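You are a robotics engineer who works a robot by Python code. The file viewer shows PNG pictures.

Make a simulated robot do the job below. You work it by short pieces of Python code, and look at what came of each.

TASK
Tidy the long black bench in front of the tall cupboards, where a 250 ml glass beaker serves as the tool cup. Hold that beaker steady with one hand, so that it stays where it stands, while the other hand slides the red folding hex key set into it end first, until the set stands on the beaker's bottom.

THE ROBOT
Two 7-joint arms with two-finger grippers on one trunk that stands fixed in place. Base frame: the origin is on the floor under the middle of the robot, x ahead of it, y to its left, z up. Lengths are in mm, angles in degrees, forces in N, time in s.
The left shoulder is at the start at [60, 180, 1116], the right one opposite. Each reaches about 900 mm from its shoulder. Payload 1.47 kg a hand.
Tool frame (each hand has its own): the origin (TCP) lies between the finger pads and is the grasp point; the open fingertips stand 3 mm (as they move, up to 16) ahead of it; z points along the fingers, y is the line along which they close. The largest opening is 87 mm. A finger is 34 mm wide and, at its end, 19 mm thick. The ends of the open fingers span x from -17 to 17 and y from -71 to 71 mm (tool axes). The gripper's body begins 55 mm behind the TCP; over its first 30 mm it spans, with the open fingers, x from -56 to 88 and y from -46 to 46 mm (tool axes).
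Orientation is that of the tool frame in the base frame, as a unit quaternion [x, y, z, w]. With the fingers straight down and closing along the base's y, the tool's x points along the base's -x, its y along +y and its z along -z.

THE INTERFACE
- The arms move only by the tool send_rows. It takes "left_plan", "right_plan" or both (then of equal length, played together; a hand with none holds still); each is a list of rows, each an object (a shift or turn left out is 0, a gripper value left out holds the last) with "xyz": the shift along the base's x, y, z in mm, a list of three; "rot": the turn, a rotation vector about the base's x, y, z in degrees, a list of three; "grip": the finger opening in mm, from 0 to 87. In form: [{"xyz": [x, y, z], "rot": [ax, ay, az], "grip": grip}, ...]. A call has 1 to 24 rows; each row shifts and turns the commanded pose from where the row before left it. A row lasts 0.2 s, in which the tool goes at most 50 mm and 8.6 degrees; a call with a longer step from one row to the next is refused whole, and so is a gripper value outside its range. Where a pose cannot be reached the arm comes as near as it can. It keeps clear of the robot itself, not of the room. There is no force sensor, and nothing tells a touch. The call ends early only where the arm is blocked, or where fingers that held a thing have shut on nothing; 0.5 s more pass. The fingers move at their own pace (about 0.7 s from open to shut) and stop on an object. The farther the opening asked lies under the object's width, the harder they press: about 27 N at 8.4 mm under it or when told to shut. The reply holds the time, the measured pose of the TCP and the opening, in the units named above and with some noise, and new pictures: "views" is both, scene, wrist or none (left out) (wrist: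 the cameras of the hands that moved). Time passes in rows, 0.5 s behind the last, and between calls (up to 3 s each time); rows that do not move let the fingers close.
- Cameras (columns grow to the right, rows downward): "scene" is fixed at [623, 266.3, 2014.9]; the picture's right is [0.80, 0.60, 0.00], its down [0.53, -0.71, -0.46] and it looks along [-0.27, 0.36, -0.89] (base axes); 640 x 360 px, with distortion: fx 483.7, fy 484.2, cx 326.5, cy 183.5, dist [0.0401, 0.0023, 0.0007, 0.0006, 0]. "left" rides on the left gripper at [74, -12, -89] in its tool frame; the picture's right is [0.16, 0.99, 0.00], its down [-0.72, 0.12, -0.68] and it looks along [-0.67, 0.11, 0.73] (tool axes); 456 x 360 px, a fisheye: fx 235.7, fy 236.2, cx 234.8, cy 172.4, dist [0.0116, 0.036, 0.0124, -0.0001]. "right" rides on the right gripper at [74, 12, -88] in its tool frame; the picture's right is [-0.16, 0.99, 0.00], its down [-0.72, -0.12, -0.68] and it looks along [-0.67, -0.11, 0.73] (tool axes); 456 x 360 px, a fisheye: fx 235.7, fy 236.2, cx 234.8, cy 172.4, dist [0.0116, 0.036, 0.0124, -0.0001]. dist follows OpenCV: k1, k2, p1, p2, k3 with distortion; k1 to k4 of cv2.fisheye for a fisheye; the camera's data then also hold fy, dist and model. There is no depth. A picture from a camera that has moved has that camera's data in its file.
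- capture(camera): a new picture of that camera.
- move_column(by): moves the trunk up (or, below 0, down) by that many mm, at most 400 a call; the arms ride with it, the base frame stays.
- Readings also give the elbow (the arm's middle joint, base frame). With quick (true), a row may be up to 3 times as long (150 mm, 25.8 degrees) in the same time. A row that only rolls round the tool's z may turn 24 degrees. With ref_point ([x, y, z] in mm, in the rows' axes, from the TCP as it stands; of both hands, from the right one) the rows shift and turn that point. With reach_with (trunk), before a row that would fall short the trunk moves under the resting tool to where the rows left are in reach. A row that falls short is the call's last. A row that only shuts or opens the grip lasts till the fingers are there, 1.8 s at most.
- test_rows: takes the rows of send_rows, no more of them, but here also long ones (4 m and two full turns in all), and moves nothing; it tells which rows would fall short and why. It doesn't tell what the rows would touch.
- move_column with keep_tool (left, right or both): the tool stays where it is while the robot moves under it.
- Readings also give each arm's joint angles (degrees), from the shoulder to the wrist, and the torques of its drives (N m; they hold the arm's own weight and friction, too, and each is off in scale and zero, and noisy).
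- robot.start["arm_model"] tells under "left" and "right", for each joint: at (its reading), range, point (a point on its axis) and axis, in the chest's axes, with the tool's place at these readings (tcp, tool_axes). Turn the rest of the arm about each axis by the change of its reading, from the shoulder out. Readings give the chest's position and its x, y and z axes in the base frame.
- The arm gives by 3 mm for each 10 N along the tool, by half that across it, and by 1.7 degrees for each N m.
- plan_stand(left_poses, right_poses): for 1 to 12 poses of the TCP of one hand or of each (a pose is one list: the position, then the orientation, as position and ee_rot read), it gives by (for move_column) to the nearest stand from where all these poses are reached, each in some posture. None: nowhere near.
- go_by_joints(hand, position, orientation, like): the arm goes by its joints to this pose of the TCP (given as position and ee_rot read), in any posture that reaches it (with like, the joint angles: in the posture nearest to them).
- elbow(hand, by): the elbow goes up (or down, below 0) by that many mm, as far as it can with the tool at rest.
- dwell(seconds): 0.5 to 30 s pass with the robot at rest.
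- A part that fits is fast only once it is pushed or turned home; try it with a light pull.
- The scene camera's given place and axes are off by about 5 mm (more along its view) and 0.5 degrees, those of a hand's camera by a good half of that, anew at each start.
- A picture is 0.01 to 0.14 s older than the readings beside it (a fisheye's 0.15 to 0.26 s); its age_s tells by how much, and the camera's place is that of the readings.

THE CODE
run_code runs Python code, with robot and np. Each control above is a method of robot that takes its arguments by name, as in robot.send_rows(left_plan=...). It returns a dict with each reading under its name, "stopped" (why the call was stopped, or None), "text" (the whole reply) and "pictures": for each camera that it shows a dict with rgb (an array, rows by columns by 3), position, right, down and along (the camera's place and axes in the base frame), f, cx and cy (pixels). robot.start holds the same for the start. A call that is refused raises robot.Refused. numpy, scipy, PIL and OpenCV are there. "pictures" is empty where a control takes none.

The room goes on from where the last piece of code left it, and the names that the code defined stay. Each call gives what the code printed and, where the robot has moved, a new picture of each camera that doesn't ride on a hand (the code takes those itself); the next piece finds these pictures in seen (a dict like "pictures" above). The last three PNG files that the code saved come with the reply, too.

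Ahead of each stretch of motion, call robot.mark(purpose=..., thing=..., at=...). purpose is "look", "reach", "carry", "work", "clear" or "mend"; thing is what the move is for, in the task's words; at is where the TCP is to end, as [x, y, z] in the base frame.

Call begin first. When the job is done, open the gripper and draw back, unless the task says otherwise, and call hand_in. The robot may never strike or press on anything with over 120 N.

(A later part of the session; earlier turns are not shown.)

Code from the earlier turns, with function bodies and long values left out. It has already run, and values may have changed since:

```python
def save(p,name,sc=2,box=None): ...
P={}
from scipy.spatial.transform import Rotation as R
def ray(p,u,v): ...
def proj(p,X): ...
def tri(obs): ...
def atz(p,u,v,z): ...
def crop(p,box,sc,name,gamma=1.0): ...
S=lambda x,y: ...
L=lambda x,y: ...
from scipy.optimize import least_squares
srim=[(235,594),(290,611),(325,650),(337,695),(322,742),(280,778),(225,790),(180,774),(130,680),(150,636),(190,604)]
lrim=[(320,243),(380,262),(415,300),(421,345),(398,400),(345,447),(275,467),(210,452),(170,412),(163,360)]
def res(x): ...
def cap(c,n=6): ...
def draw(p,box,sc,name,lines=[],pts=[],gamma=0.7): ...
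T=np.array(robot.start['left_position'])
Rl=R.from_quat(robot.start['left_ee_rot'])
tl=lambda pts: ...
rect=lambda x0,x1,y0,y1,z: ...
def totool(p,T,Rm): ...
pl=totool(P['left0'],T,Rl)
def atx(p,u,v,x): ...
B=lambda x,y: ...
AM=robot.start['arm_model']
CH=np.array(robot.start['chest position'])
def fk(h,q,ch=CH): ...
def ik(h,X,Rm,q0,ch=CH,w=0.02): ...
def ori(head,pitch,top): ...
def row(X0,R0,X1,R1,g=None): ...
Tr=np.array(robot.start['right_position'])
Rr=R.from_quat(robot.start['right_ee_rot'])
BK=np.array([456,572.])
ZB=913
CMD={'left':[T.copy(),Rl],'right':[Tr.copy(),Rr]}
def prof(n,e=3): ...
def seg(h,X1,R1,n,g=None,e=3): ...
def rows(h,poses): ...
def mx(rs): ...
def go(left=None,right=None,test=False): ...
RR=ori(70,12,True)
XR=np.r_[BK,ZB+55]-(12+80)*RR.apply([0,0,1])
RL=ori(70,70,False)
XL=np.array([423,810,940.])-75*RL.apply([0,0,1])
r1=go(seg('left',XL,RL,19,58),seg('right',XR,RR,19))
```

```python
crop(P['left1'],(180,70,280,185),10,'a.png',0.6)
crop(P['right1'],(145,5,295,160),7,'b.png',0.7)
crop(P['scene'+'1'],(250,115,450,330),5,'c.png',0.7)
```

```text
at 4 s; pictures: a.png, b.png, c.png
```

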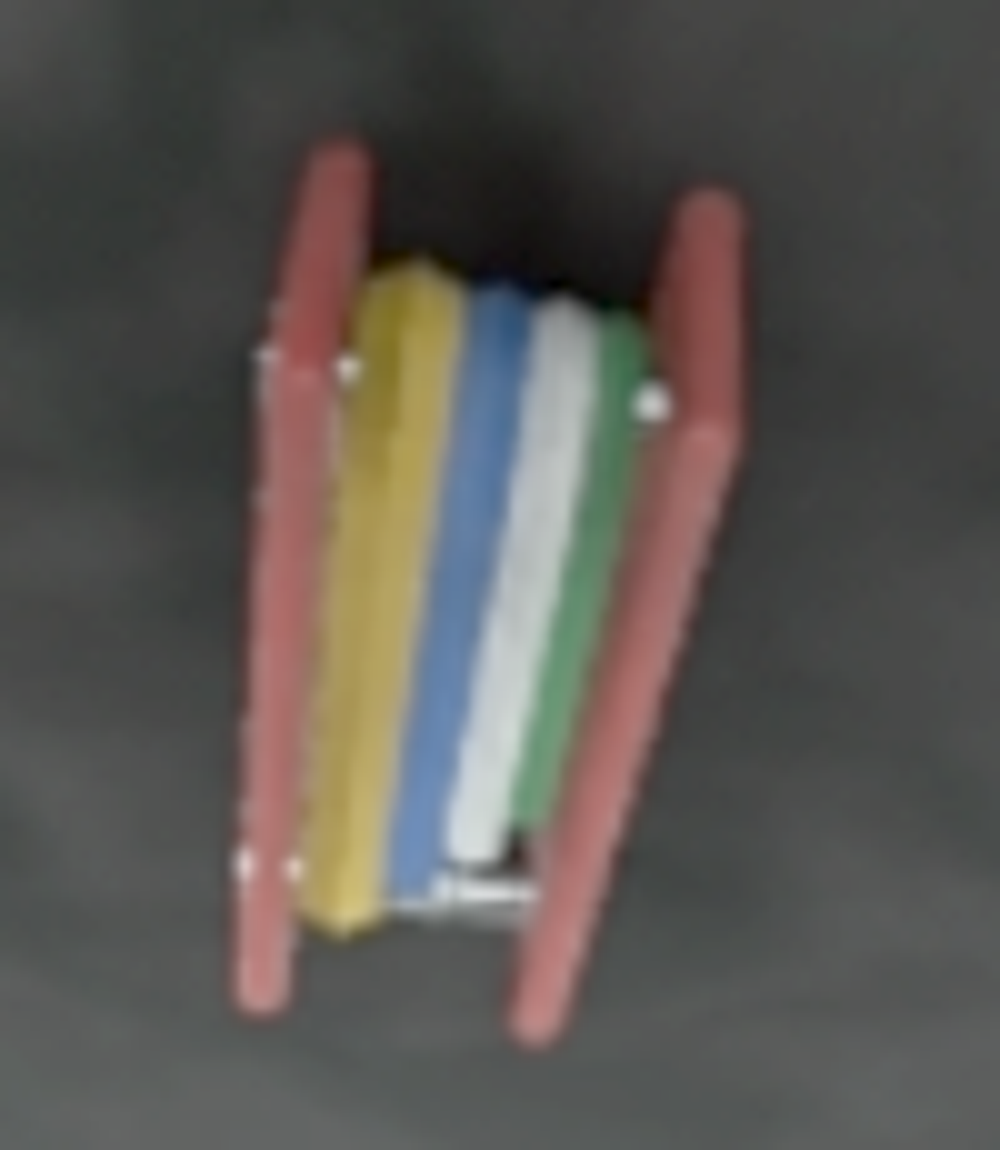

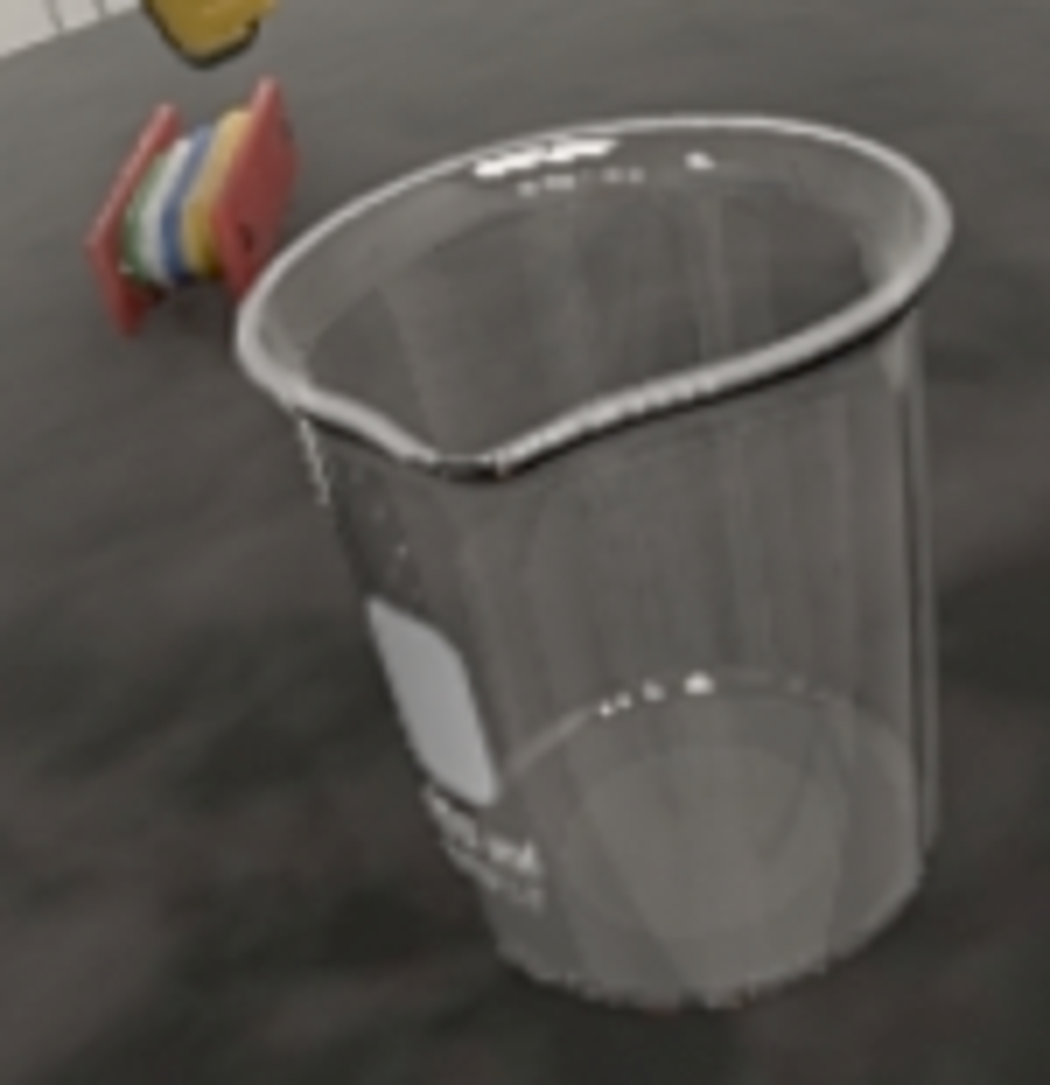

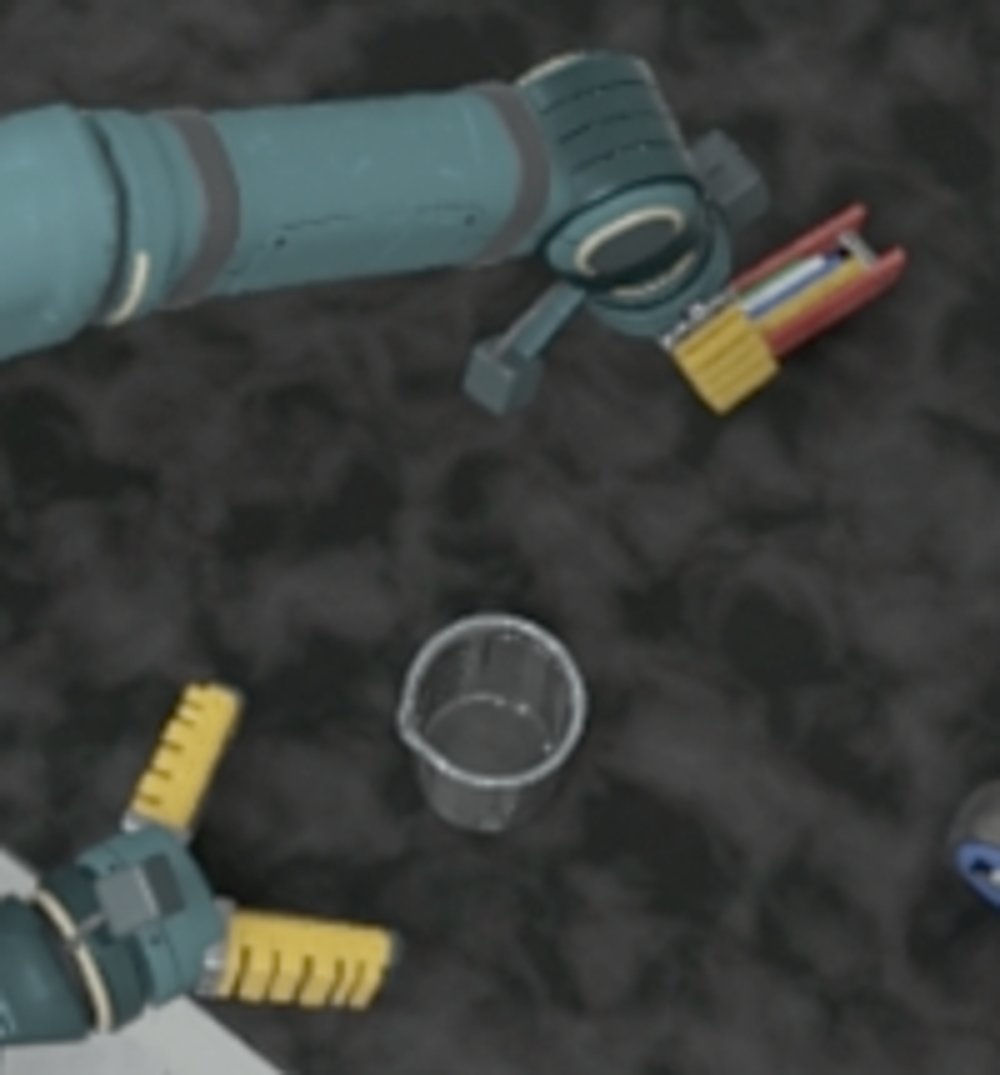

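```python
def C(k,x0,y0,sc):return lambda x,y:(k,x0+(x+.5)/sc-.5,y0+(y+.5)/sc-.5)
l1=C('left1',180,70,10);r1_=C('right1',145,5,7);l0=C('left0',270,80,7);s0=C('scene0',310,140,6);s1=C('scene1',250,115,5)
def camof(k):return k.rstrip('0123456789')
def adj(p,e):
    M=np.stack([p['right'],p['down'],p['along']],1);q=dict(p)
    q['position']=p['position']+M@e[:3];M2=M@R.from_rotvec(np.radians(e[3:])).as_matrix()
    q['right'],q['down'],q['along']=M2.T;return q
# corner id: (end 0 near/1 far, side +1 green/-1 yellow, top)
setobs=[((0,-1,0),l1(342,145)),((0,-1,1),l1(302,372)),((1,-1,1),l1(260,1016)),((0,1,0),l1(714,192)),((0,1,1),l1(706,432)),((1,1,1),l1(536,1044)),
((0,1,1),r1_(93,243)),((0,1,0),r1_(128,333)),((1,1,1),r1_(166,104)),((0,-1,1),r1_(212,216)),((1,-1,1),r1_(270,79)),
((0,1,0),l0(876,240)),((1,1,1),l0(1049,414)),((0,-1,0),l0(816,301)),((1,-1,1),l0(990,470)),
((1,1,1),s0(677,99)),((0,1,1),s0(475,220)),((1,-1,1),s0(724,152)),((0,-1,0),s0(516,307))]
rimobs=[s0(*s) for s in srim]+[l0(*l) for l in lrim]+[r1_(*q) for q in [(245,330),(270,275),(350,212),(450,166),(600,129),(720,121),(830,133),(910,170),(942,222),(915,275),(850,322),(770,360),(265,375)]]
wallobs=[r1_(*q) for q in [(924,400),(935,600),(940,780),(325,505),(372,622),(425,780)]]
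botobs=[r1_(*q) for q in [(520,962),(600,997),(690,1007),(780,985),(860,940),(915,885)]]
def setpt(s,i,zb):
    a=np.array([np.cos(np.radians(s[2])),np.sin(np.radians(s[2])),0]);n=np.array([-a[1],a[0],0])
    return np.array([s[0],s[1],zb])+a*s[3]*i[0]+n*s[4]/2*i[1]+np.array([0,0,s[5]*i[2]])
def unpack(x):return {'scene':x[0:6],'left':x[6:12],'right':x[12:18]},x[18:24],x[24:29],x[29]
def res(x,v=False):
    E,s,b,zb=unpack(x);Q={k:adj(P[k],E[camof(k)]) for k in ['scene0','left0','left1','right1']};o=[]
    for i,(k,u,w) in setobs:
        e=proj(Q[k],setpt(s,i,zb))[0]-[u,w];o+=list(e/.5)
        if v:print(k,i,e)
    for k,u,w in rimobs:
        th=np.linspace(0,2*np.pi,721);c=proj(Q[k],np.stack([b[0]+b[3]*np.cos(th),b[1]+b[3]*np.sin(th),b[2]+0*th],1))
        j=np.argmin(np.linalg.norm(c[:-1]-[u,w],axis=1));t=c[j+1]-c[j];t/=np.linalg.norm(t);d=np.array([u,w])-c[j]
        o.append((t[0]*d[1]-t[1]*d[0])/.5)
    for k,u,w in wallobs:
        O,d=ray(Q[k],u,w);d2=d[:2]/np.linalg.norm(d[:2]);e=b[:2]-O[:2];o.append((abs(d2[0]*e[1]-d2[1]*e[0])-b[4])/.7)
    for k,u,w in botobs:
        X=atz(Q[k],u,w,zb+2);o.append((np.linalg.norm(X[:2]-b[:2])-(b[4]-1.5))/2)
    if v:print(np.round(o[2*len(setobs):],1))
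    o+=list(E['scene']/[4,4,7,.35,.35,.35])+list(E['left']/[2,2,3,.25,.25,.25])+list(E['right']/[2,2,3,.25,.25,.25])
    return np.array(o)
x0=np.r_[np.zeros(18),423,810,70,104,30,28,456,572,1008,37,34,915]
f=least_squares(res,x0);res(f.x,True);E,SET,BEA,ZB=unpack(f.x)
np.set_printoptions(precision=2)
print(E,SET,BEA,ZB);print(np.sqrt(np.diag(np.linalg.inv(f.jac.T@f.jac))))
crop(P['left1'],(90,100,210,280),6,'a.png',0.55);crop(P['left1'],(275,120,395,280),6,'b.png',0.55)
crop(P['right1'],(70,105,410,300),3,'c.png',0.7)
```

```text
left1 (0, -1, 0) [-0.1 -0.1]
left1 (0, -1, 1) [0.1 0.3]
left1 (1, -1, 1) [ 0.  -0.2]
left1 (0, 1, 0) [-0.   0.2]
left1 (0, 1, 1) [ 0.3 -0.4]
left1 (1, 1, 1) [-0.5  0.1]
right1 (0, 1, 1) [-0.2  0.1]
right1 (0, 1, 0) [-0.1  0.6]
right1 (1, 1, 1) [0.1 0.2]
right1 (0, -1, 1) [ 0.3 -0.7]
right1 (1, -1, 1) [-0.1 -0. ]
left0 (0, 1, 0) [-0.1  0. ]
left0 (1, 1, 1) [ 0.1 -0.3]
left0 (0, -1, 0) [0.2 0.3]
left0 (1, -1, 1) [ 0.3 -0.2]
scene0 (1, 1, 1) [-0.1 -0.1]
scene0 (0, 1, 1) [0.3 0.5]
scene0 (1, -1, 1) [-0.1 -0.2]
scene0 (0, -1, 0) [-0.2 -0. ]
[ 0.1  0.2  0.1  0.5 -0.  -0.5  0.5  0.3  0.9 -0.3 -0.4 -0.2  0.1  0.9
  0.5 -0.3 -0.4 -0.1 -0.   0.4  0.1 -0.1 -0.1 -0.3 -0.2 -0.1 -0.   0.3
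 -0.3  0.  -0.4 -0.5  0.2  0.1  0.1  0.3  0.   0.7 -0.6 -0.8  0.1  0.1
  0.4  0.1 -0.1  0.2]
{'scene': array([ 2.19, -1.51,  4.6 ,  0.2 ,  0.23, -0.14]), 'left': array([-0.52,  0.79, -0.74, -0.07,  0.09, -0.04]), 'right': array([-0.91,  2.21, -1.07, -0.15, -0.13,  0.07])} [425.28 817.45  71.15 106.68  31.16  26.46] [ 457.93  578.   1008.43   36.7    33.71] 920.9058127602902
[3.31 3.36 5.17 0.17 0.17 0.22 1.26 1.51 1.78 0.18 0.17 0.15 1.18 1.3
 2.09 0.15 0.16 0.17 1.09 2.23 0.25 1.2  0.45 0.57 1.09 1.45 2.09 0.27
 0.4  2.5 ]
at 4 s; pictures: a.png, b.png, c.png
```

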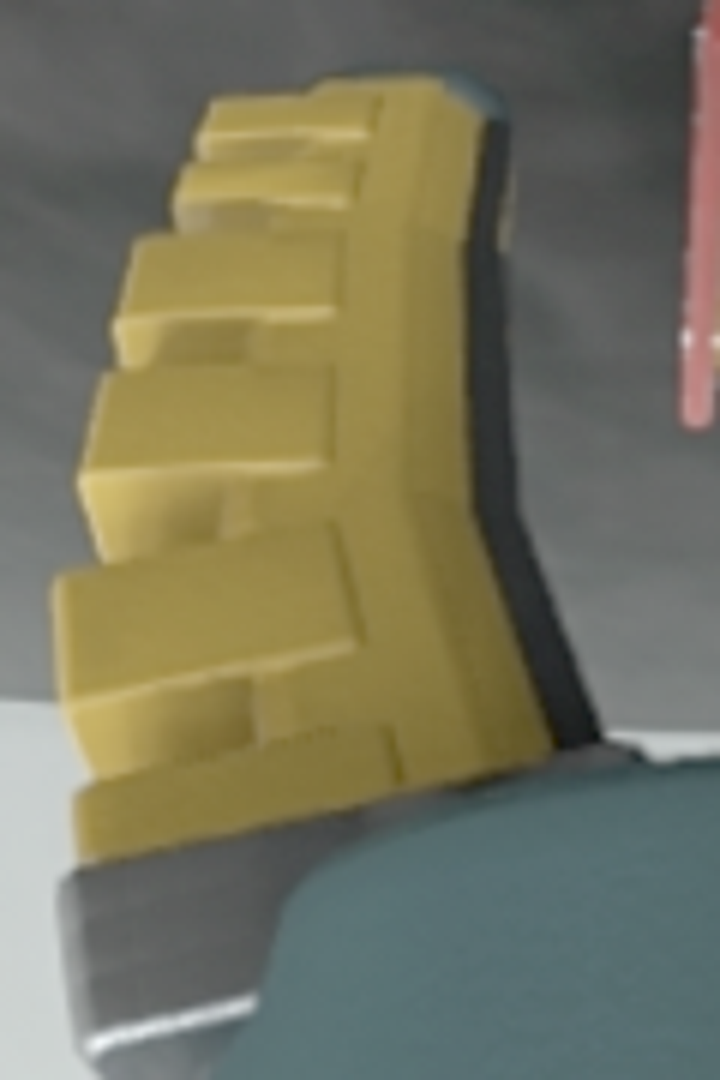

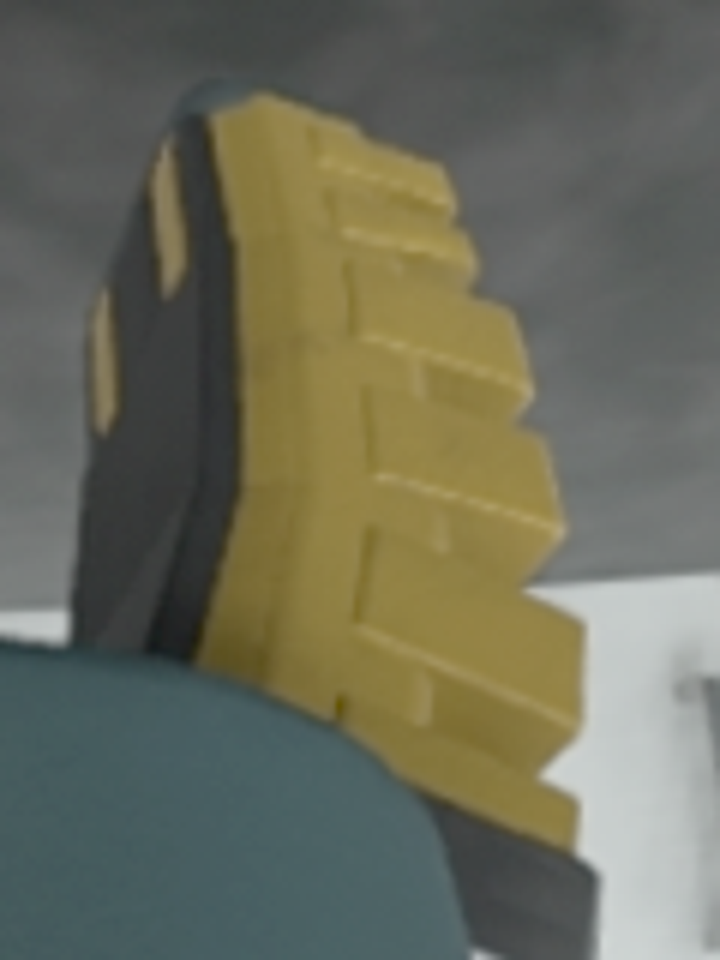

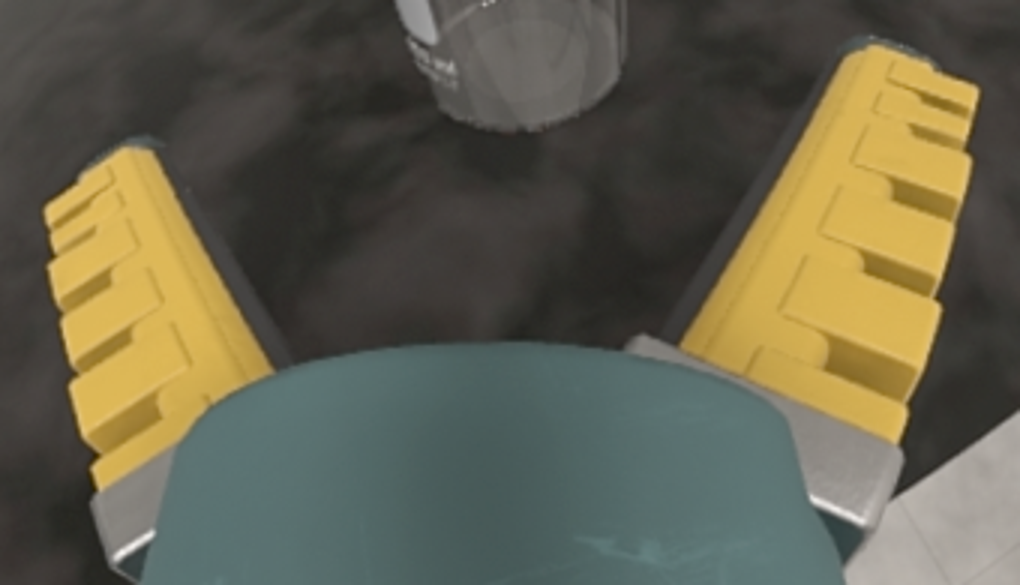

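```python
def pose(r,h):return np.array(r[h+'_position']),R.from_quat(r[h+'_ee_rot'])
print([totool(P[k],*pose(r,camof(k)))['position'] for k,r in [('left0',robot.start),('left1',r1),('right0',robot.start),('right1',r1)]])
print([robot.capture(camera='left')['pictures']['left']['position'] for _ in range(4)])
print(robot.capture(camera='left').keys())
PT={h:totool(P[h+'1'],*pose(r1,h)) for h in ('left','right')}
for h in PT:print({k:PT[h][k].round(4).tolist() for k in ('position','right','down','along')})
PT['left']['position']=np.array([74,-12,-88.6]);PT['right']['position']=np.array([74,12,-88.4])
fa=C('l',90,100,6);fb=C('l',275,120,6);fr=C('r',70,105,3)
pairsL=[('tip inner',fa(483,118),fb(213,117)),('j2',fa(466,238),fb(233,238)),('j1',fa(472,510),fb(240,490)),('rib1 out',fa(212,98),fb(445,165)),('rib3 out front',fa(137,237),fb(515,308)),('rib3 out back',fa(116,320),fb(533,386)),('rib4 out back',fa(81,473),fb(567,530)),('rib4 in back',fa(326,462),fb(375,476)),('rib3 in back',fa(333,310),fb(362,335)),('rib5 in back',fa(355,645),fb(362,626)),('rib5 out back',fa(68,700),fb(583,718)),('rib5 out front',fa(56,577),fb(585,625))]
pairsR=[('rib1 out',fr(44,208),fr(977,87)),('rib5 out front',fr(70,388),fr(941,303)),('rib4 out front',fr(60,320),fr(954,230)),('rib5 in front',fr(174,322),fr(808,257)),('rib5 in back',fr(190,361),fr(783,309)),('rib4 in front',fr(148,268),fr(842,187)),('rib4 in back',fr(162,301),fr(819,232)),('rib3 in front',fr(128,217),fr(869,124))]
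for h,prs in (('left',pairsL),('right',pairsR)):
  for e in (np.zeros(6),E[h]):
    q=adj(PT[h],e);print(h,e)
    for n,a,b in prs:print('  ',n,atx(q,*a[1:],17),atx(q,*b[1:],17))
q=adj(PT['left'],E['left'])
for n,a in [('pad tip',fa(505,115)),('pad j2',fa(500,245)),('pad j1',fa(515,505)),('pad tip',fb(183,120)),('pad j2',fb(195,250)),('pad j1',fb(200,480)),('tip',fa(440,70)),('tip',fb(230,78))]:print(n,atx(q,*a[1:],15),atx(q,*a[1:],13))
```

```text
[array([ 75.55, -11.35, -87.65]), array([ 74.25, -11.24, -88.35]), array([ 73.1,  12.5, -88.5]), array([ 76.14,  11.47, -87.66])]
[array([ 389.3,  688.8, 1067.9]), array([ 389.3,  688.8, 1067.9]), array([ 389.3,  688.8, 1067.9]), array([ 389.3,  688.8, 1067.9])]
dict_keys(['stopped', 'text', 'taken', 'pictures'])
{'position': [74.248, -11.243, -88.351], 'right': [0.1579, 0.9875, -0.0014], 'down': [-0.7229, 0.1146, -0.6814], 'along': [-0.6726, 0.1085, 0.7319]}
{'position': [76.1439, 11.4741, -87.6603], 'right': [-0.1584, 0.9874, -0.0023], 'down': [-0.7238, -0.1176, -0.68], 'along': [-0.6717, -0.1061, 0.7332]}
left [0. 0. 0. 0. 0. 0.]
   tip inner [ 17.   -32.88   4.14] [17.   34.56  3.6 ]
   j2 [ 17.   -30.61 -11.5 ] [ 17.    31.9  -12.35]
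   j1 [ 17.   -24.94 -36.16] [ 17.    25.93 -36.77]
   rib1 out [ 17.   -55.01   3.48] [17.   57.05  2.71]
   rib3 out front [ 17.   -53.48 -15.14] [ 17.    55.96 -15.69]
   rib3 out back [ 17.   -51.32 -23.88] [ 17.    53.64 -24.39]
   rib4 out back [ 17.   -48.06 -37.17] [ 17.    50.38 -37.98]
   rib4 in back [ 17.   -33.97 -33.89] [ 17.    36.19 -34.64]
   rib3 in back [ 17.   -37.39 -20.6 ] [ 17.    39.76 -21.27]
   rib5 in back [ 17.   -29.07 -46.29] [ 17.    31.48 -46.34]
   rib5 out back [ 17.   -42.76 -52.21] [ 17.    45.21 -52.42]
   rib5 out front [ 17.   -46.45 -44.76] [ 17.    48.38 -45.66]
left [-0.52  0.79 -0.74 -0.07  0.09 -0.04]
   tip inner [ 17.   -33.11   2.54] [17.   34.07  2.11]
   j2 [ 17.   -30.88 -13.  ] [ 17.    31.42 -13.76]
   j1 [ 17.   -25.26 -37.5 ] [ 17.    25.46 -38.09]
   rib1 out [ 17.   -55.1    1.85] [17.   56.53  1.27]
   rib3 out front [ 17.   -53.62 -16.64] [ 17.    55.45 -17.06]
   rib3 out back [ 17.   -51.48 -25.31] [ 17.    53.13 -25.73]
   rib4 out back [ 17.   -48.26 -38.53] [ 17.    49.89 -39.28]
   rib4 in back [ 17.   -34.25 -35.26] [ 17.    35.7  -35.96]
   rib3 in back [ 17.   -37.63 -22.04] [ 17.    39.27 -22.63]
   rib5 in back [ 17.   -29.38 -47.59] [ 17.    31.   -47.62]
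   rib5 out back [ 17.   -43.02 -53.48] [ 17.    44.72 -53.68]
   rib5 out front [ 17.   -46.67 -46.07] [ 17.    47.88 -46.94]
right [0. 0. 0. 0. 0. 0.]
   rib1 out [ 17.   -72.15 -14.34] [ 17.    73.35 -13.77]
   rib5 out front [ 17.   -48.48 -49.64] [ 17.    49.21 -49.19]
   rib4 out front [ 17.   -55.45 -38.78] [ 17.    55.43 -39.7 ]
   rib5 in front [ 17.   -36.13 -40.35] [ 17.    36.82 -40.48]
   rib5 in back [ 17.   -31.96 -46.27] [ 17.    32.15 -46.79]
   rib4 in front [ 17.   -43.74 -30.73] [ 17.    44.5  -30.55]
   rib4 in back [ 17.   -39.19 -36.8 ] [ 17.    39.23 -37.13]
   rib3 in front [ 17.   -51.91 -19.67] [ 17.    52.78 -19.51]
right [-0.91  2.21 -1.07 -0.15 -0.13  0.07]
   rib1 out [ 17.   -72.38 -17.78] [ 17.    70.95 -17.48]
   rib5 out front [ 17.   -48.98 -52.6 ] [ 17.    47.39 -52.19]
   rib4 out front [ 17.   -55.88 -41.88] [ 17.    53.47 -42.87]
   rib5 in front [ 17.   -36.75 -43.45] [ 17.    35.19 -43.62]
   rib5 in back [ 17.   -32.63 -49.28] [ 17.    30.61 -49.82]
   rib4 in front [ 17.   -44.27 -33.96] [ 17.    42.71 -33.89]
   rib4 in back [ 17.   -39.77 -39.95] [ 17.    37.55 -40.33]
   rib3 in front [ 17.   -52.34 -23.07] [ 17.    50.82 -23.07]
pad tip [ 15.   -32.21   6.58] [ 13.   -32.88   9.85]
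pad j2 [ 15.   -28.99 -10.68] [ 13.   -29.55  -7.99]
pad j1 [ 15.   -23.36 -34.89] [ 13.   -23.73 -33.03]
pad tip [15.   32.59  4.07] [13.   34.12  7.25]
pad j2 [ 15.    29.25 -13.21] [ 13.    30.67 -10.61]
pad j1 [ 15.    24.17 -35.75] [ 13.    25.41 -33.91]
tip [ 15.   -39.11  12.7 ] [ 13.   -40.01  16.18]
tip [15.   39.33 12.34] [13.   41.09 15.8 ]
at 4 s; pictures: none, as the robot has not moved
```

```python
a_=np.array([np.cos(np.radians(SET[2])),np.sin(np.radians(SET[2])),0]);n_=np.array([-a_[1],a_[0],0])
RL=ori(SET[2],76,False);XL=np.array([SET[0],SET[1],ZB+22.])-0.6*RL.apply([0,1,0])
XLa=XL-5*RL.apply([0,0,1])
RR=ori(70,12,True);XR=np.r_[BEA[:2],ZB+52]-6.5*np.array([np.cos(np.radians(70)),np.sin(np.radians(70)),0])+0.9*RR.apply([0,1,0])
print(XL,XR)
for head in (310,320,330):
    R2=ori(head,14,True);X2=np.r_[BEA[:2],1031]
    print(head,robot.test_rows(left_plan=rows('left',[(XL,RL,None),(XL+[-5,-15,40],RL,None),(X2+[0,0,115],R2,None),(X2,R2,None)]),right_plan=rows('right',[(XR,RR,None)]*4))['text'])
robot.mark(purpose='reach',thing='red folding hex key set (left hand) and glass beaker (right hand)',at=[float(v) for v in XL])
r2=go(seg('left',XLa,RL,7,50,2),seg('right',XR,RR,7,None,2))
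if r2:
    for c in ['scene','left','right']:
        P[c+'2'],_=cap(c,6)
    crop(P['left2'],(100,40,380,280),4,'a.png',0.6);save(P['right2'],'b.png',2);crop(P['scene2'],(270,125,450,325),5,'c.png',0.7)
```

```text
[425.84 817.25 942.91] [456.56 571.58 972.91]
310 every row is in reach
320 every row is in reach
330 every row is in reach
{'left_plan': array([13.1,  1.1]), 'right_plan': array([16.8,  0. ])} every row is in reach
None
t: 6.2
left_position: [424.0, 817.0, 946.4]
left_ee_rot: [-0.578, 0.807, 0.071, 0.099]
left_width: 51.3
left_joint angles: [52.0, 54.6, -17.8, 36.4, 2.0, 58.9, 11.5]
left_joint torques: [-5.33, -27.79, -0.58, -11.02, -0.15, -0.48, -0.11]
left_elbow: [247.5, 483.5, 1199.7]
right_position: [456.7, 571.9, 972.2]
right_ee_rot: [0.635, 0.446, 0.517, -0.361]
right_width: 87.0
right_joint angles: [-33.0, 110.3, 70.8, 46.8, 13.0, -15.0, 74.6]
right_joint torques: [-4.34, -17.49, 5.57, 1.2, -0.48, 0.15, 0.03]
right_elbow: [324.1, 66.2, 1058.3]
left joints allow a turn about the tool's z of: [190.0, -170.0]
right joints allow a turn about the tool's z of: [130.0, -270.0]
trunk travel left (down, up): [-115.0, 115.0]
chest position: [29.8, -0.2, 1115.5]
chest axes: [[1.0, 0.0, 0.0001], [0.0, 1.0, 0.0], [-0.0001, 0.0, 1.0]]
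left err [-1.45  0.89 -1.36] [-0.    0.01  0.07]
right err [ 0.14  0.32 -0.71] [ 0.13 -0.21  0.04]
at 6 s; pictures: scene, a.png, b.png, c.png
```

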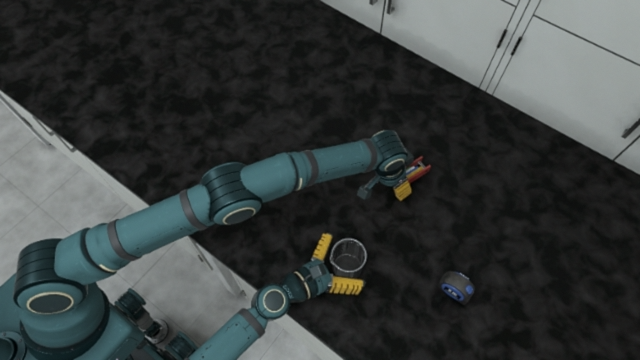

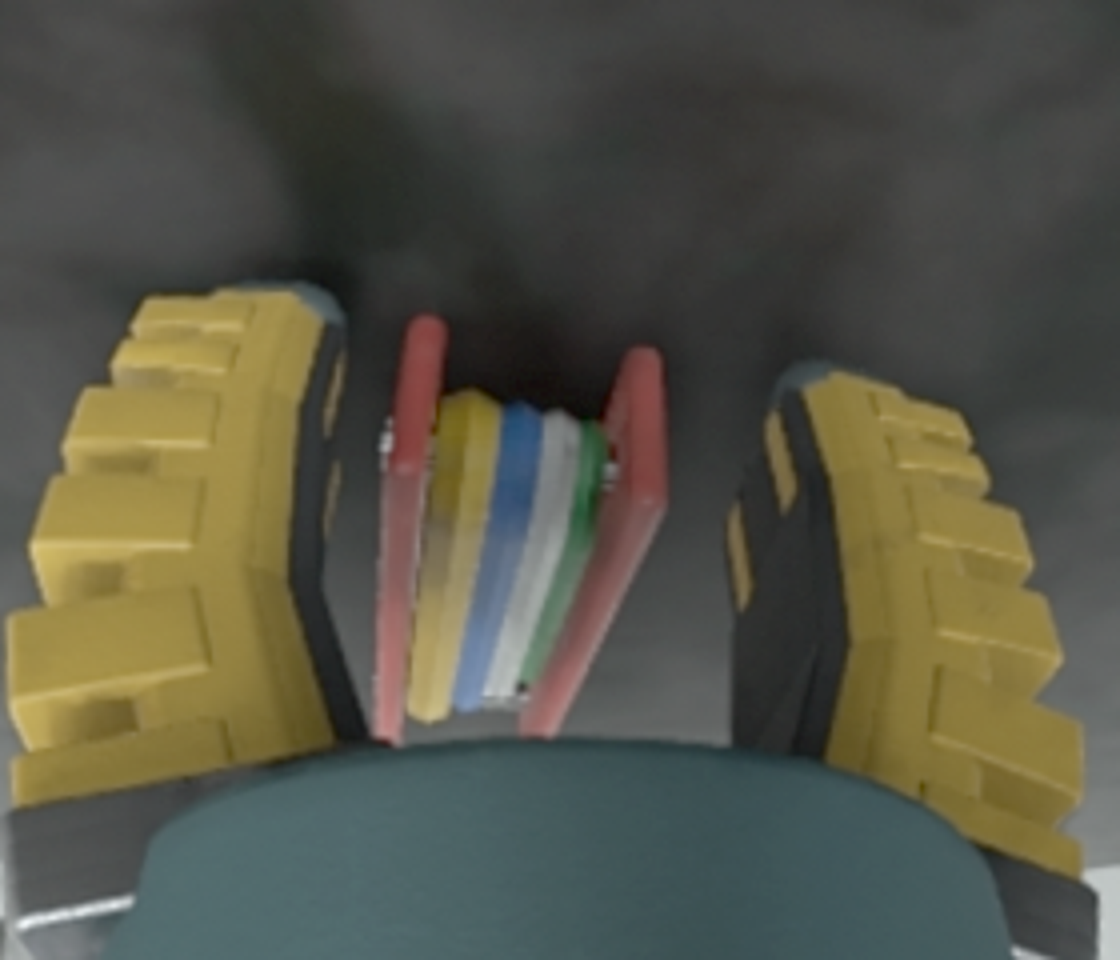

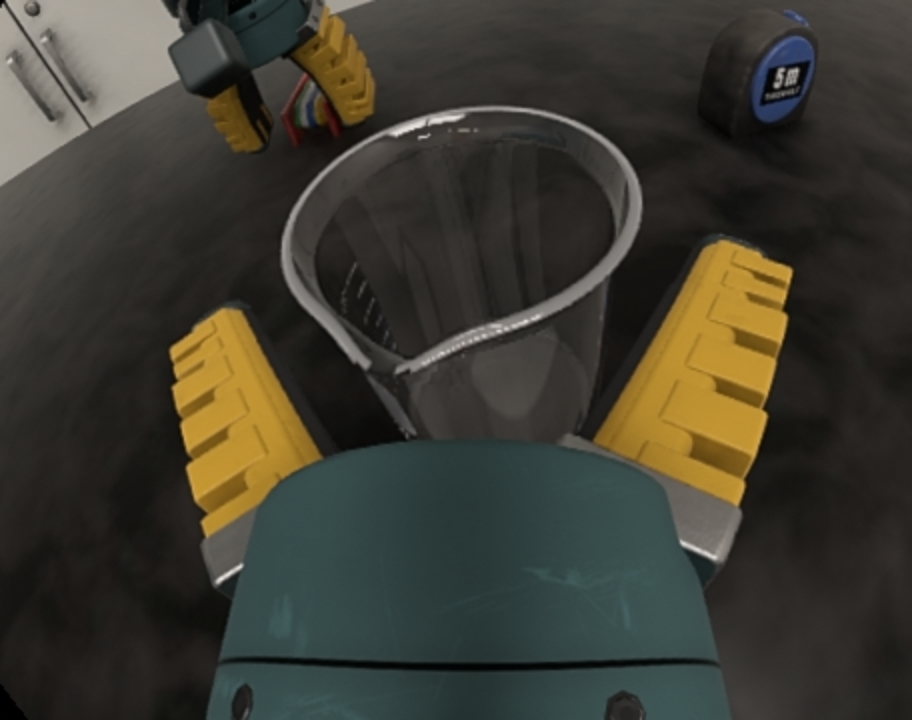

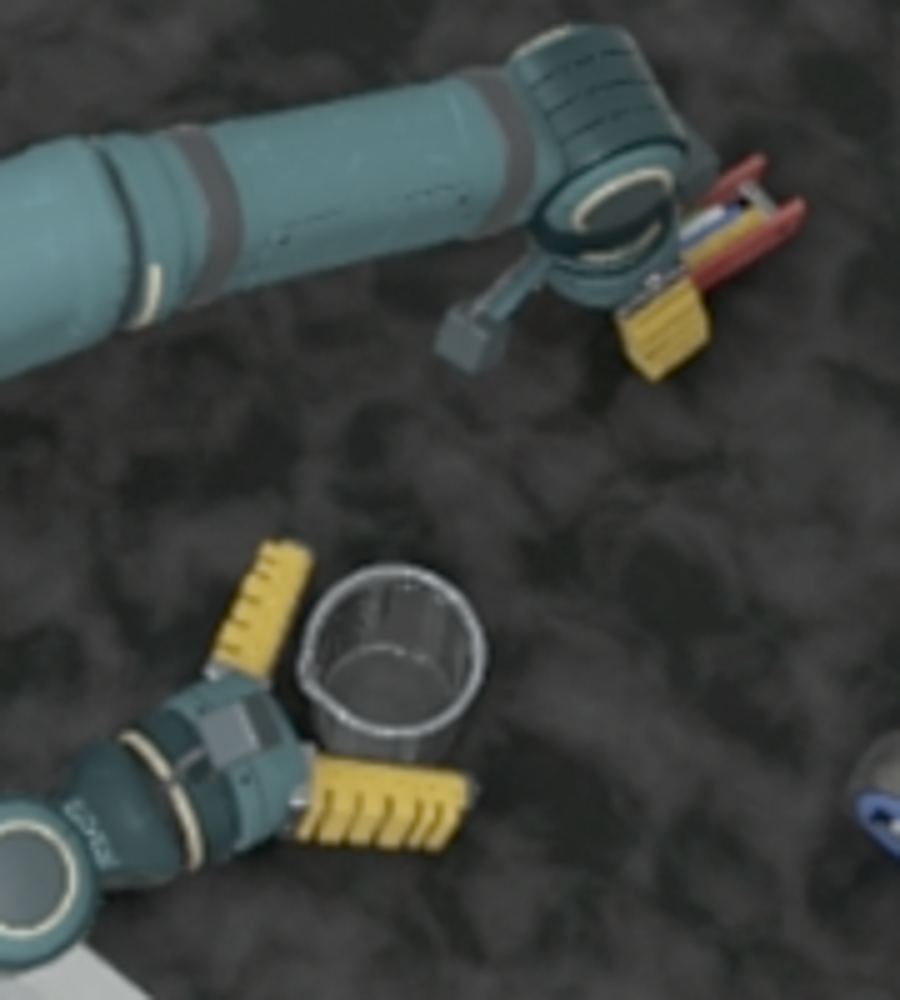

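```python
def circ(c,r,z):
    th=np.linspace(0,2*np.pi,90);return np.stack([c[0]+r*np.cos(th),c[1]+r*np.sin(th),z+0*th],1)
def plates(s,zb):return [np.array([setpt(s,(e,sd,t),zb) for e,t in [(0,0),(0,1),(1,1),(1,0),(0,0)]]) for sd in (1,-1)]
draw(adj(P['right2'],E['right']),(130,40,330,230),6,'a.png',[circ(BEA,BEA[3],BEA[2]),circ(BEA,BEA[4],ZB)])
draw(adj(P['left2'],E['left']),(170,100,310,230),8,'b.png',plates(SET,ZB),gamma=.6)
crop(P['right2'],(80,0,200,90),10,'c.png',.6)
```

```text
at 6 s; pictures: a.png, b.png, c.png
```

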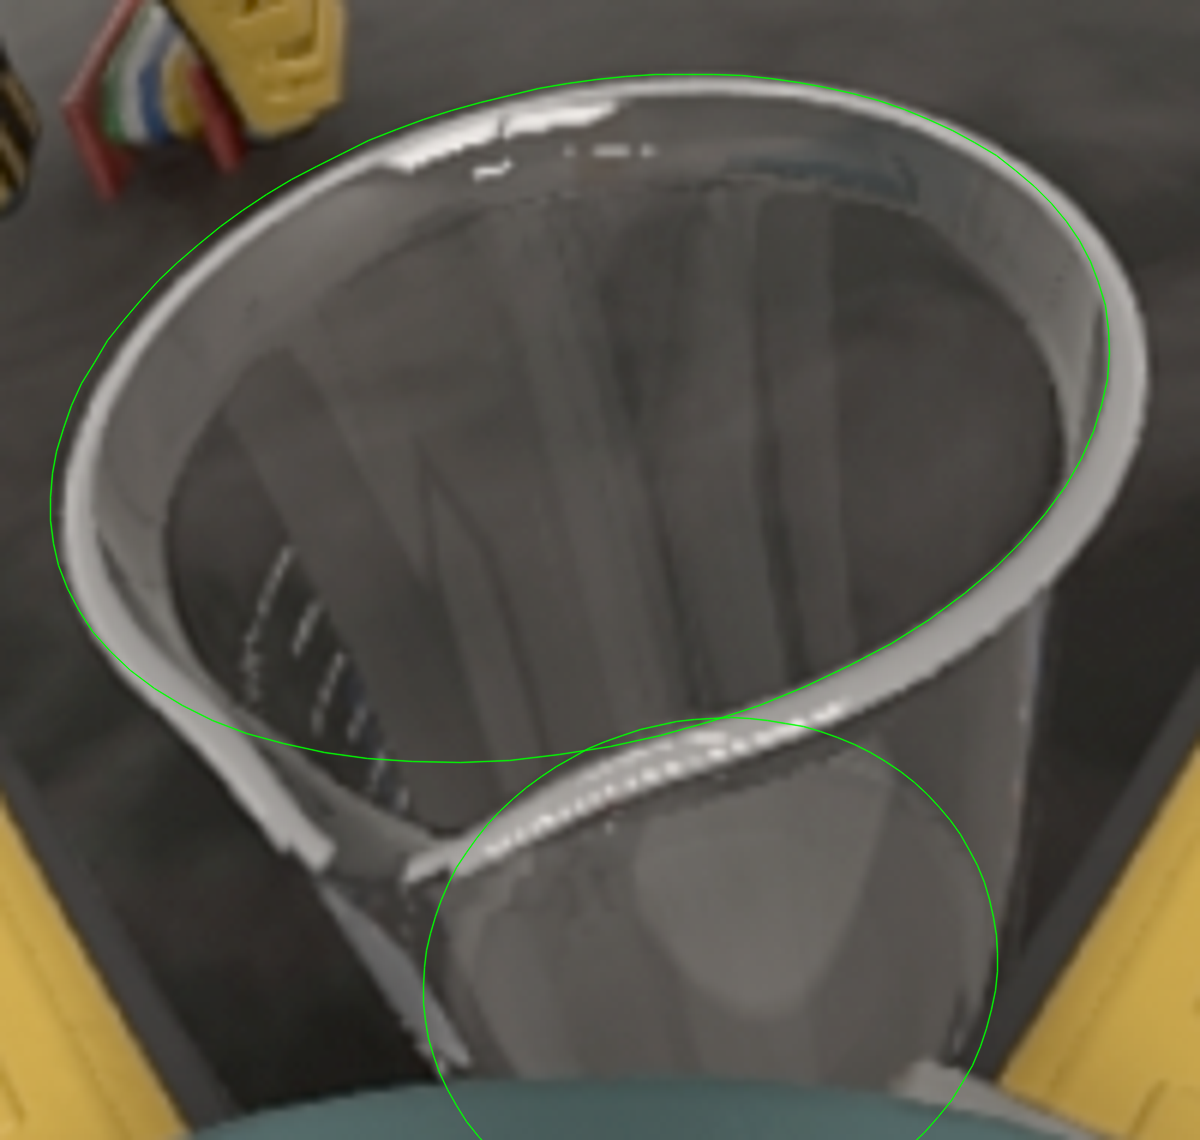

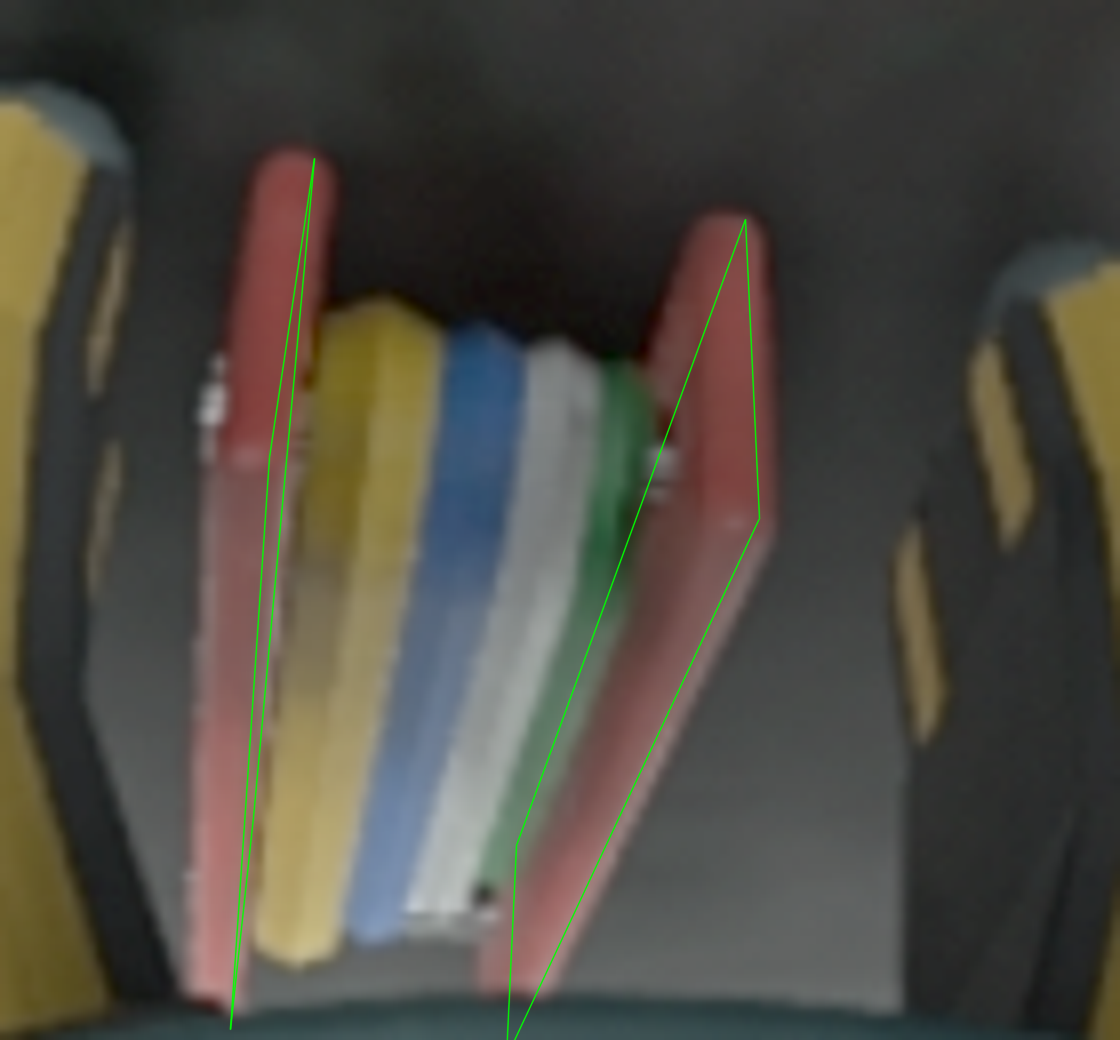

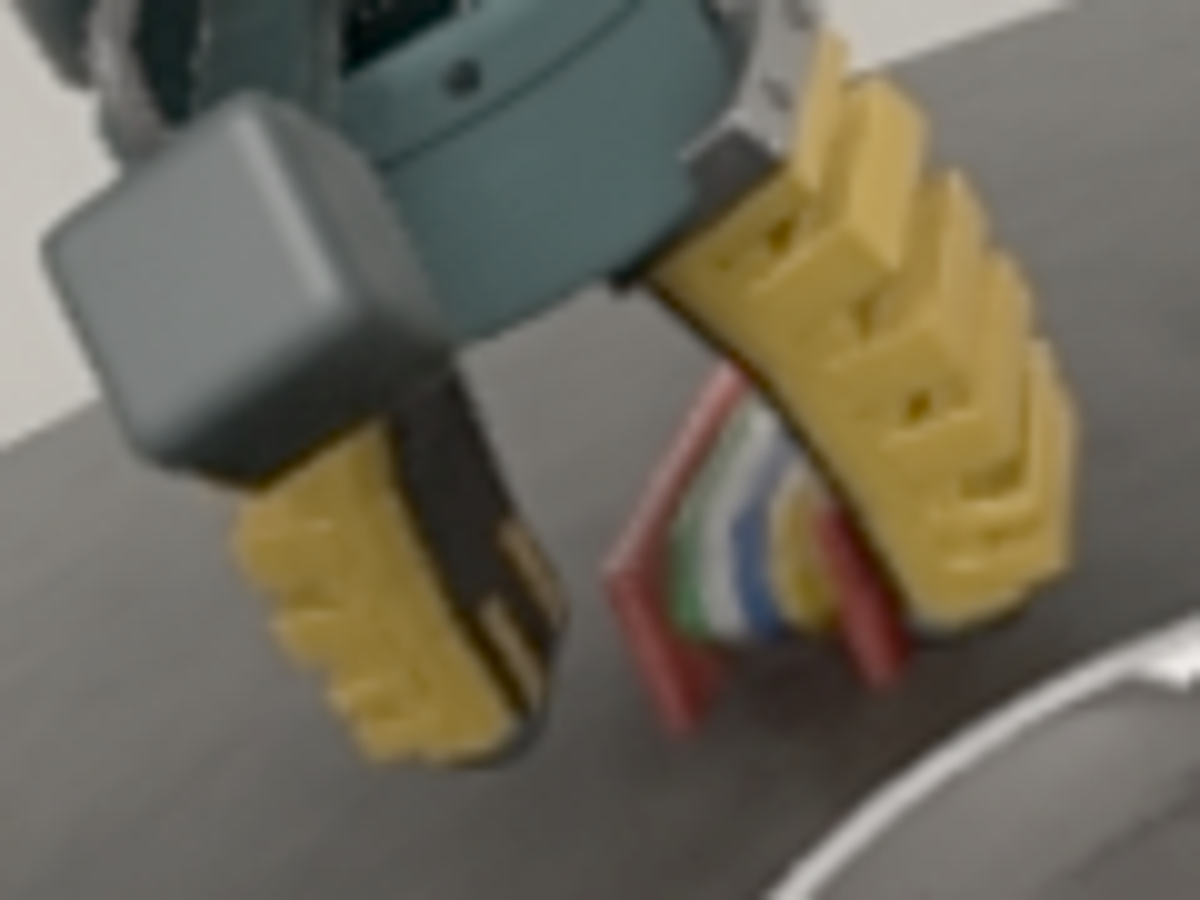

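```python
l2=C('left2',170,100,8);r2_=C('right2',130,40,6);l2f=C('left2',100,40,4);r2f=C('right2',80,0,10)
setobs2=setobs+[((0,-1,0),l2(297,152)),((0,-1,1),l2(252,455)),((0,1,0),l2(730,214)),((0,1,1),l2(738,524)),((0,1,1),r2f(620,575)),((0,1,0),r2f(685,735)),((0,-1,0),r2f(887,685))]
rimobs2=rimobs+[r2_(*q) for q in [(77,510),(98,405),(170,295),(300,190),(690,86),(850,105),(1000,165),(1100,270),(1128,380),(1085,510),(990,612),(900,672),(100,610)]]
wallobs2=wallobs+[r2_(*q) for q in [(1045,620),(1030,780),(1003,930),(325,897),(420,1035)]]
cross=[(l2f(12,703),r2f(838,208)),(l2f(8,616),r2f(885,270)),(l2f(32,545),r2f(935,328)),(l2f(64,445),r2f(968,412)),(l2f(145,298),r2f(1062,570)),(l2f(210,665),r2f(750,292))]
KS=['left0','left1','left2','right1','right2']
def toolpose(p,h):
    M=np.stack([p[k] for k in ('right','down','along')],1);Mt=np.stack([PT[h][k] for k in ('right','down','along')],1)
    Rm=R.from_matrix(M@Mt.T);return p['position']-Rm.apply(PT[h]['position']),Rm
def res2(x,v=False):
    E,s,b,zb=unpack(x);N={k:x[30+6*i:36+6*i] for i,k in enumerate(KS)}
    Q0={k:adj(P[k],N[k]) for k in KS};Q={k:adj(Q0[k],E[camof(k)]) for k in KS};Q['scene0']=adj(P['scene0'],E['scene']);o=[]
    for i,(k,u,w) in setobs2:o+=list((proj(Q[k],setpt(s,i,zb))[0]-[u,w])/.5)
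    th=np.linspace(0,2*np.pi,721);cc={k:proj(Q[k],np.stack([b[0]+b[3]*np.cos(th),b[1]+b[3]*np.sin(th),b[2]+0*th],1)) for k in ['scene0','left0','right1','right2']}
    for k,u,w in rimobs2:
        c=cc[k];j=np.argmin(np.linalg.norm(c[:-1]-[u,w],axis=1));t=c[j+1]-c[j];t/=np.linalg.norm(t);d=np.array([u,w])-c[j]
        o.append((t[0]*d[1]-t[1]*d[0])/(.8 if k=='right2' else .5))
    for k,u,w in wallobs2:
        O,d=ray(Q[k],u,w);d2=d[:2]/np.linalg.norm(d[:2]);e=b[:2]-O[:2];o.append((abs(d2[0]*e[1]-d2[1]*e[0])-b[4])/.7)
    for k,u,w in botobs:
        X=atz(Q[k],u,w,zb+2);o.append((np.linalg.norm(X[:2]-b[:2])-(b[4]-1.5))/2)
    for h,prs in (('left',pairsL),('right',pairsR)):
        q=adj(PT[h],E[h]);o.append(np.mean([atx(q,*a[1:],17)[1]+atx(q,*c[1:],17)[1] for n,a,c in prs])/2/.3)
    Tl,Rl_=toolpose(Q0['left2'],'left');q=adj(PT['left'],E['left'])
    for a,c in cross:o+=list((proj(Q['right2'],Tl+Rl_.apply(atx(q,*a[1:],17)))[0]-c[1:])/1.)
    if v:
        print(np.round(o,1));Tr_,Rr_=toolpose(Q0['right2'],'right')
        print('tools',Tl,Tr_)
        for i in [(0,0,0),(0,0,1),(1,0,1)]:print(i,Rl_.inv().apply(setpt(s,i,zb)-Tl))
        print('beaker in right',Rr_.inv().apply(np.r_[b[:2],Tr_[2]]-Tr_))
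        return Q,Tl,Tr_
    o+=list(E['scene']/[4,4,7,.35,.35,.35])+list(E['left']/[2,2,3,.25,.25,.25])+list(E['right']/[2,2,3,.25,.25,.25])
    for k in KS:o+=list(N[k]/[.7,.7,.7,.1,.1,.1])
    return np.array(o)
f2=least_squares(res2,np.r_[f.x,np.zeros(30)]);Q,Tl2,Tr2=res2(f2.x,True);E,SET,BEA,ZB=unpack(f2.x)
print(E,SET,BEA,ZB);print(np.sqrt(np.diag(np.linalg.inv(f2.jac.T@f2.jac)))[:30]);print(f2.x[30:].reshape(-1,6));print(CMD['left'][0],CMD['right'][0])
q=adj(PT['left'],E['left'])
def aty(p,u,v,y):
    o,d=ray(p,u,v);return o+d*(y-o[1])/d[1]
for n,a in [('strip1 front',l2(988,342)),('strip1 back',l2(1015,545)),('strip2 front',l2(912,527)),('strip2 back',l2(927,742)),('pad front corner',l2(1005,305))]:print(n,aty(q,*a[1:],25.7),aty(q,*a[1:],27))
for n,a in [('rib1',l2f(145,298)),('rib1',l2f(960,410)),('tip',l2f(290,282)),('tip',l2f(820,362)),('j2',l2f(300,398)),('j2',l2f(833,472)),('tipin',l2f(325,325)),('tipin',l2f(803,392))]:print(n,atx(q,*a[1:],17),atx(q,*a[1:],15))
```

```text
[ 0.  -0.6  0.1  0.9 -0.1 -0.4 -0.1  0.1  0.4 -0.5 -1.3  0.1 -0.3  0.2
 -0.   1.5  0.4  0.3  0.6 -1.3 -0.2 -0.  -0.1 -0.1  0.1 -0.4  0.4  0.3
  0.6 -0.4 -0.2 -0.2  0.8  0.8 -0.1 -0.3 -0.3 -0.1  0.3  0.5 -0.6  0.6
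 -0.4  0.2  0.6 -1.2 -1.   0.2  0.2 -0.1 -0.1 -0.3  0.1  0.2  0.1  0.5
 -0.1 -0.5  0.4  0.2  0.8 -0.3 -0.4 -0.2  0.   0.8  0.4 -0.5 -0.5 -0.2
 -0.2  0.3  0.  -0.  -0.2 -0.4 -0.3 -0.2 -0.   0.4 -0.3 -0.1 -0.7 -0.8
  0.   0.4 -0.8 -0.   0.6  1.1  0.4 -0.2 -0.1 -0.3  0.3  0.6  0.4  0.3
 -0.6  0.4  0.7  0.6  1.  -0.3 -0.5 -0.8 -0.3 -1.3  0.5 -0.1 -0.  -0.
  0.2 -0.1 -0.2  0.3  0.  -0.2  0.4  1.1  1.  -0.2 -0.9 -0.9  1.1 -1.
 -0.6 -0.4 -0.4  0.2]
tools [424.16 816.71 947.18] [455.79 572.74 974.38]
(0, 0, 0) [ 4.47 -2.16 27.18]
(0, 0, 1) [-1.98 -2.2   1.1 ]
(1, 0, 1) [-105.5    -2.75   26.72]
beaker in right [1.23 1.68 5.86]
{'scene': array([ 2.32, -1.29,  3.19,  0.17,  0.29, -0.09]), 'left': array([-1.  ,  0.51,  0.44, -0.14,  0.02, -0.07]), 'right': array([-0.35,  1.49, -1.83, -0.14,  0.02,  0.  ])} [426.95 818.07  71.01 106.64  31.1   26.87] [ 459.4   577.8  1008.38   36.8    33.58] 919.7174791348539
[3.28 3.34 4.56 0.17 0.17 0.21 0.39 1.25 1.44 0.16 0.15 0.15 0.41 1.19
 1.75 0.15 0.15 0.15 0.58 1.2  0.25 0.98 0.32 0.34 0.53 0.96 1.72 0.22
 0.3  1.94]
[[ 0.16  0.35 -0.11 -0.05  0.07 -0.  ]
 [-0.52 -0.26 -0.07  0.03 -0.07  0.01]
 [ 0.31 -0.12  0.12 -0.    0.01 -0.02]
 [ 0.46  0.54  0.26 -0.05  0.    0.04]
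 [-0.78 -0.36 -0.37  0.03 -0.01 -0.04]]
[425.45 816.11 947.76] [456.56 571.58 972.91]
strip1 front [12.7  25.7   3.17] [10.66 27.    6.26]
strip1 back [  8.98  25.7  -11.22] [ 6.81 27.   -8.62]
strip2 front [-3.2  25.7   3.92] [-5.77 27.    7.03]
strip2 back [ -7.63  25.7  -11.27] [-10.35  27.    -8.66]
pad front corner [15.8  25.7   2.73] [13.87 27.    5.8 ]
rib1 [ 17.   -50.35   3.93] [ 15.   -51.69   7.23]
rib1 [17.   50.62  4.06] [15.   52.88  7.36]
tip [ 17.   -34.24  10.76] [ 15.   -35.    14.29]
tip [17.   31.94  9.42] [15.   33.53 12.91]
j2 [ 17.   -28.19 -12.44] [ 15.   -28.74  -9.72]
j2 [ 17.    27.82 -13.23] [ 15.    29.27 -10.54]
tipin [ 17.   -28.24   1.81] [ 15.   -28.79   5.03]
tipin [17.   27.74  1.64] [15.   29.19  4.85]
at 6 s; pictures: none, as the robot has not moved
```

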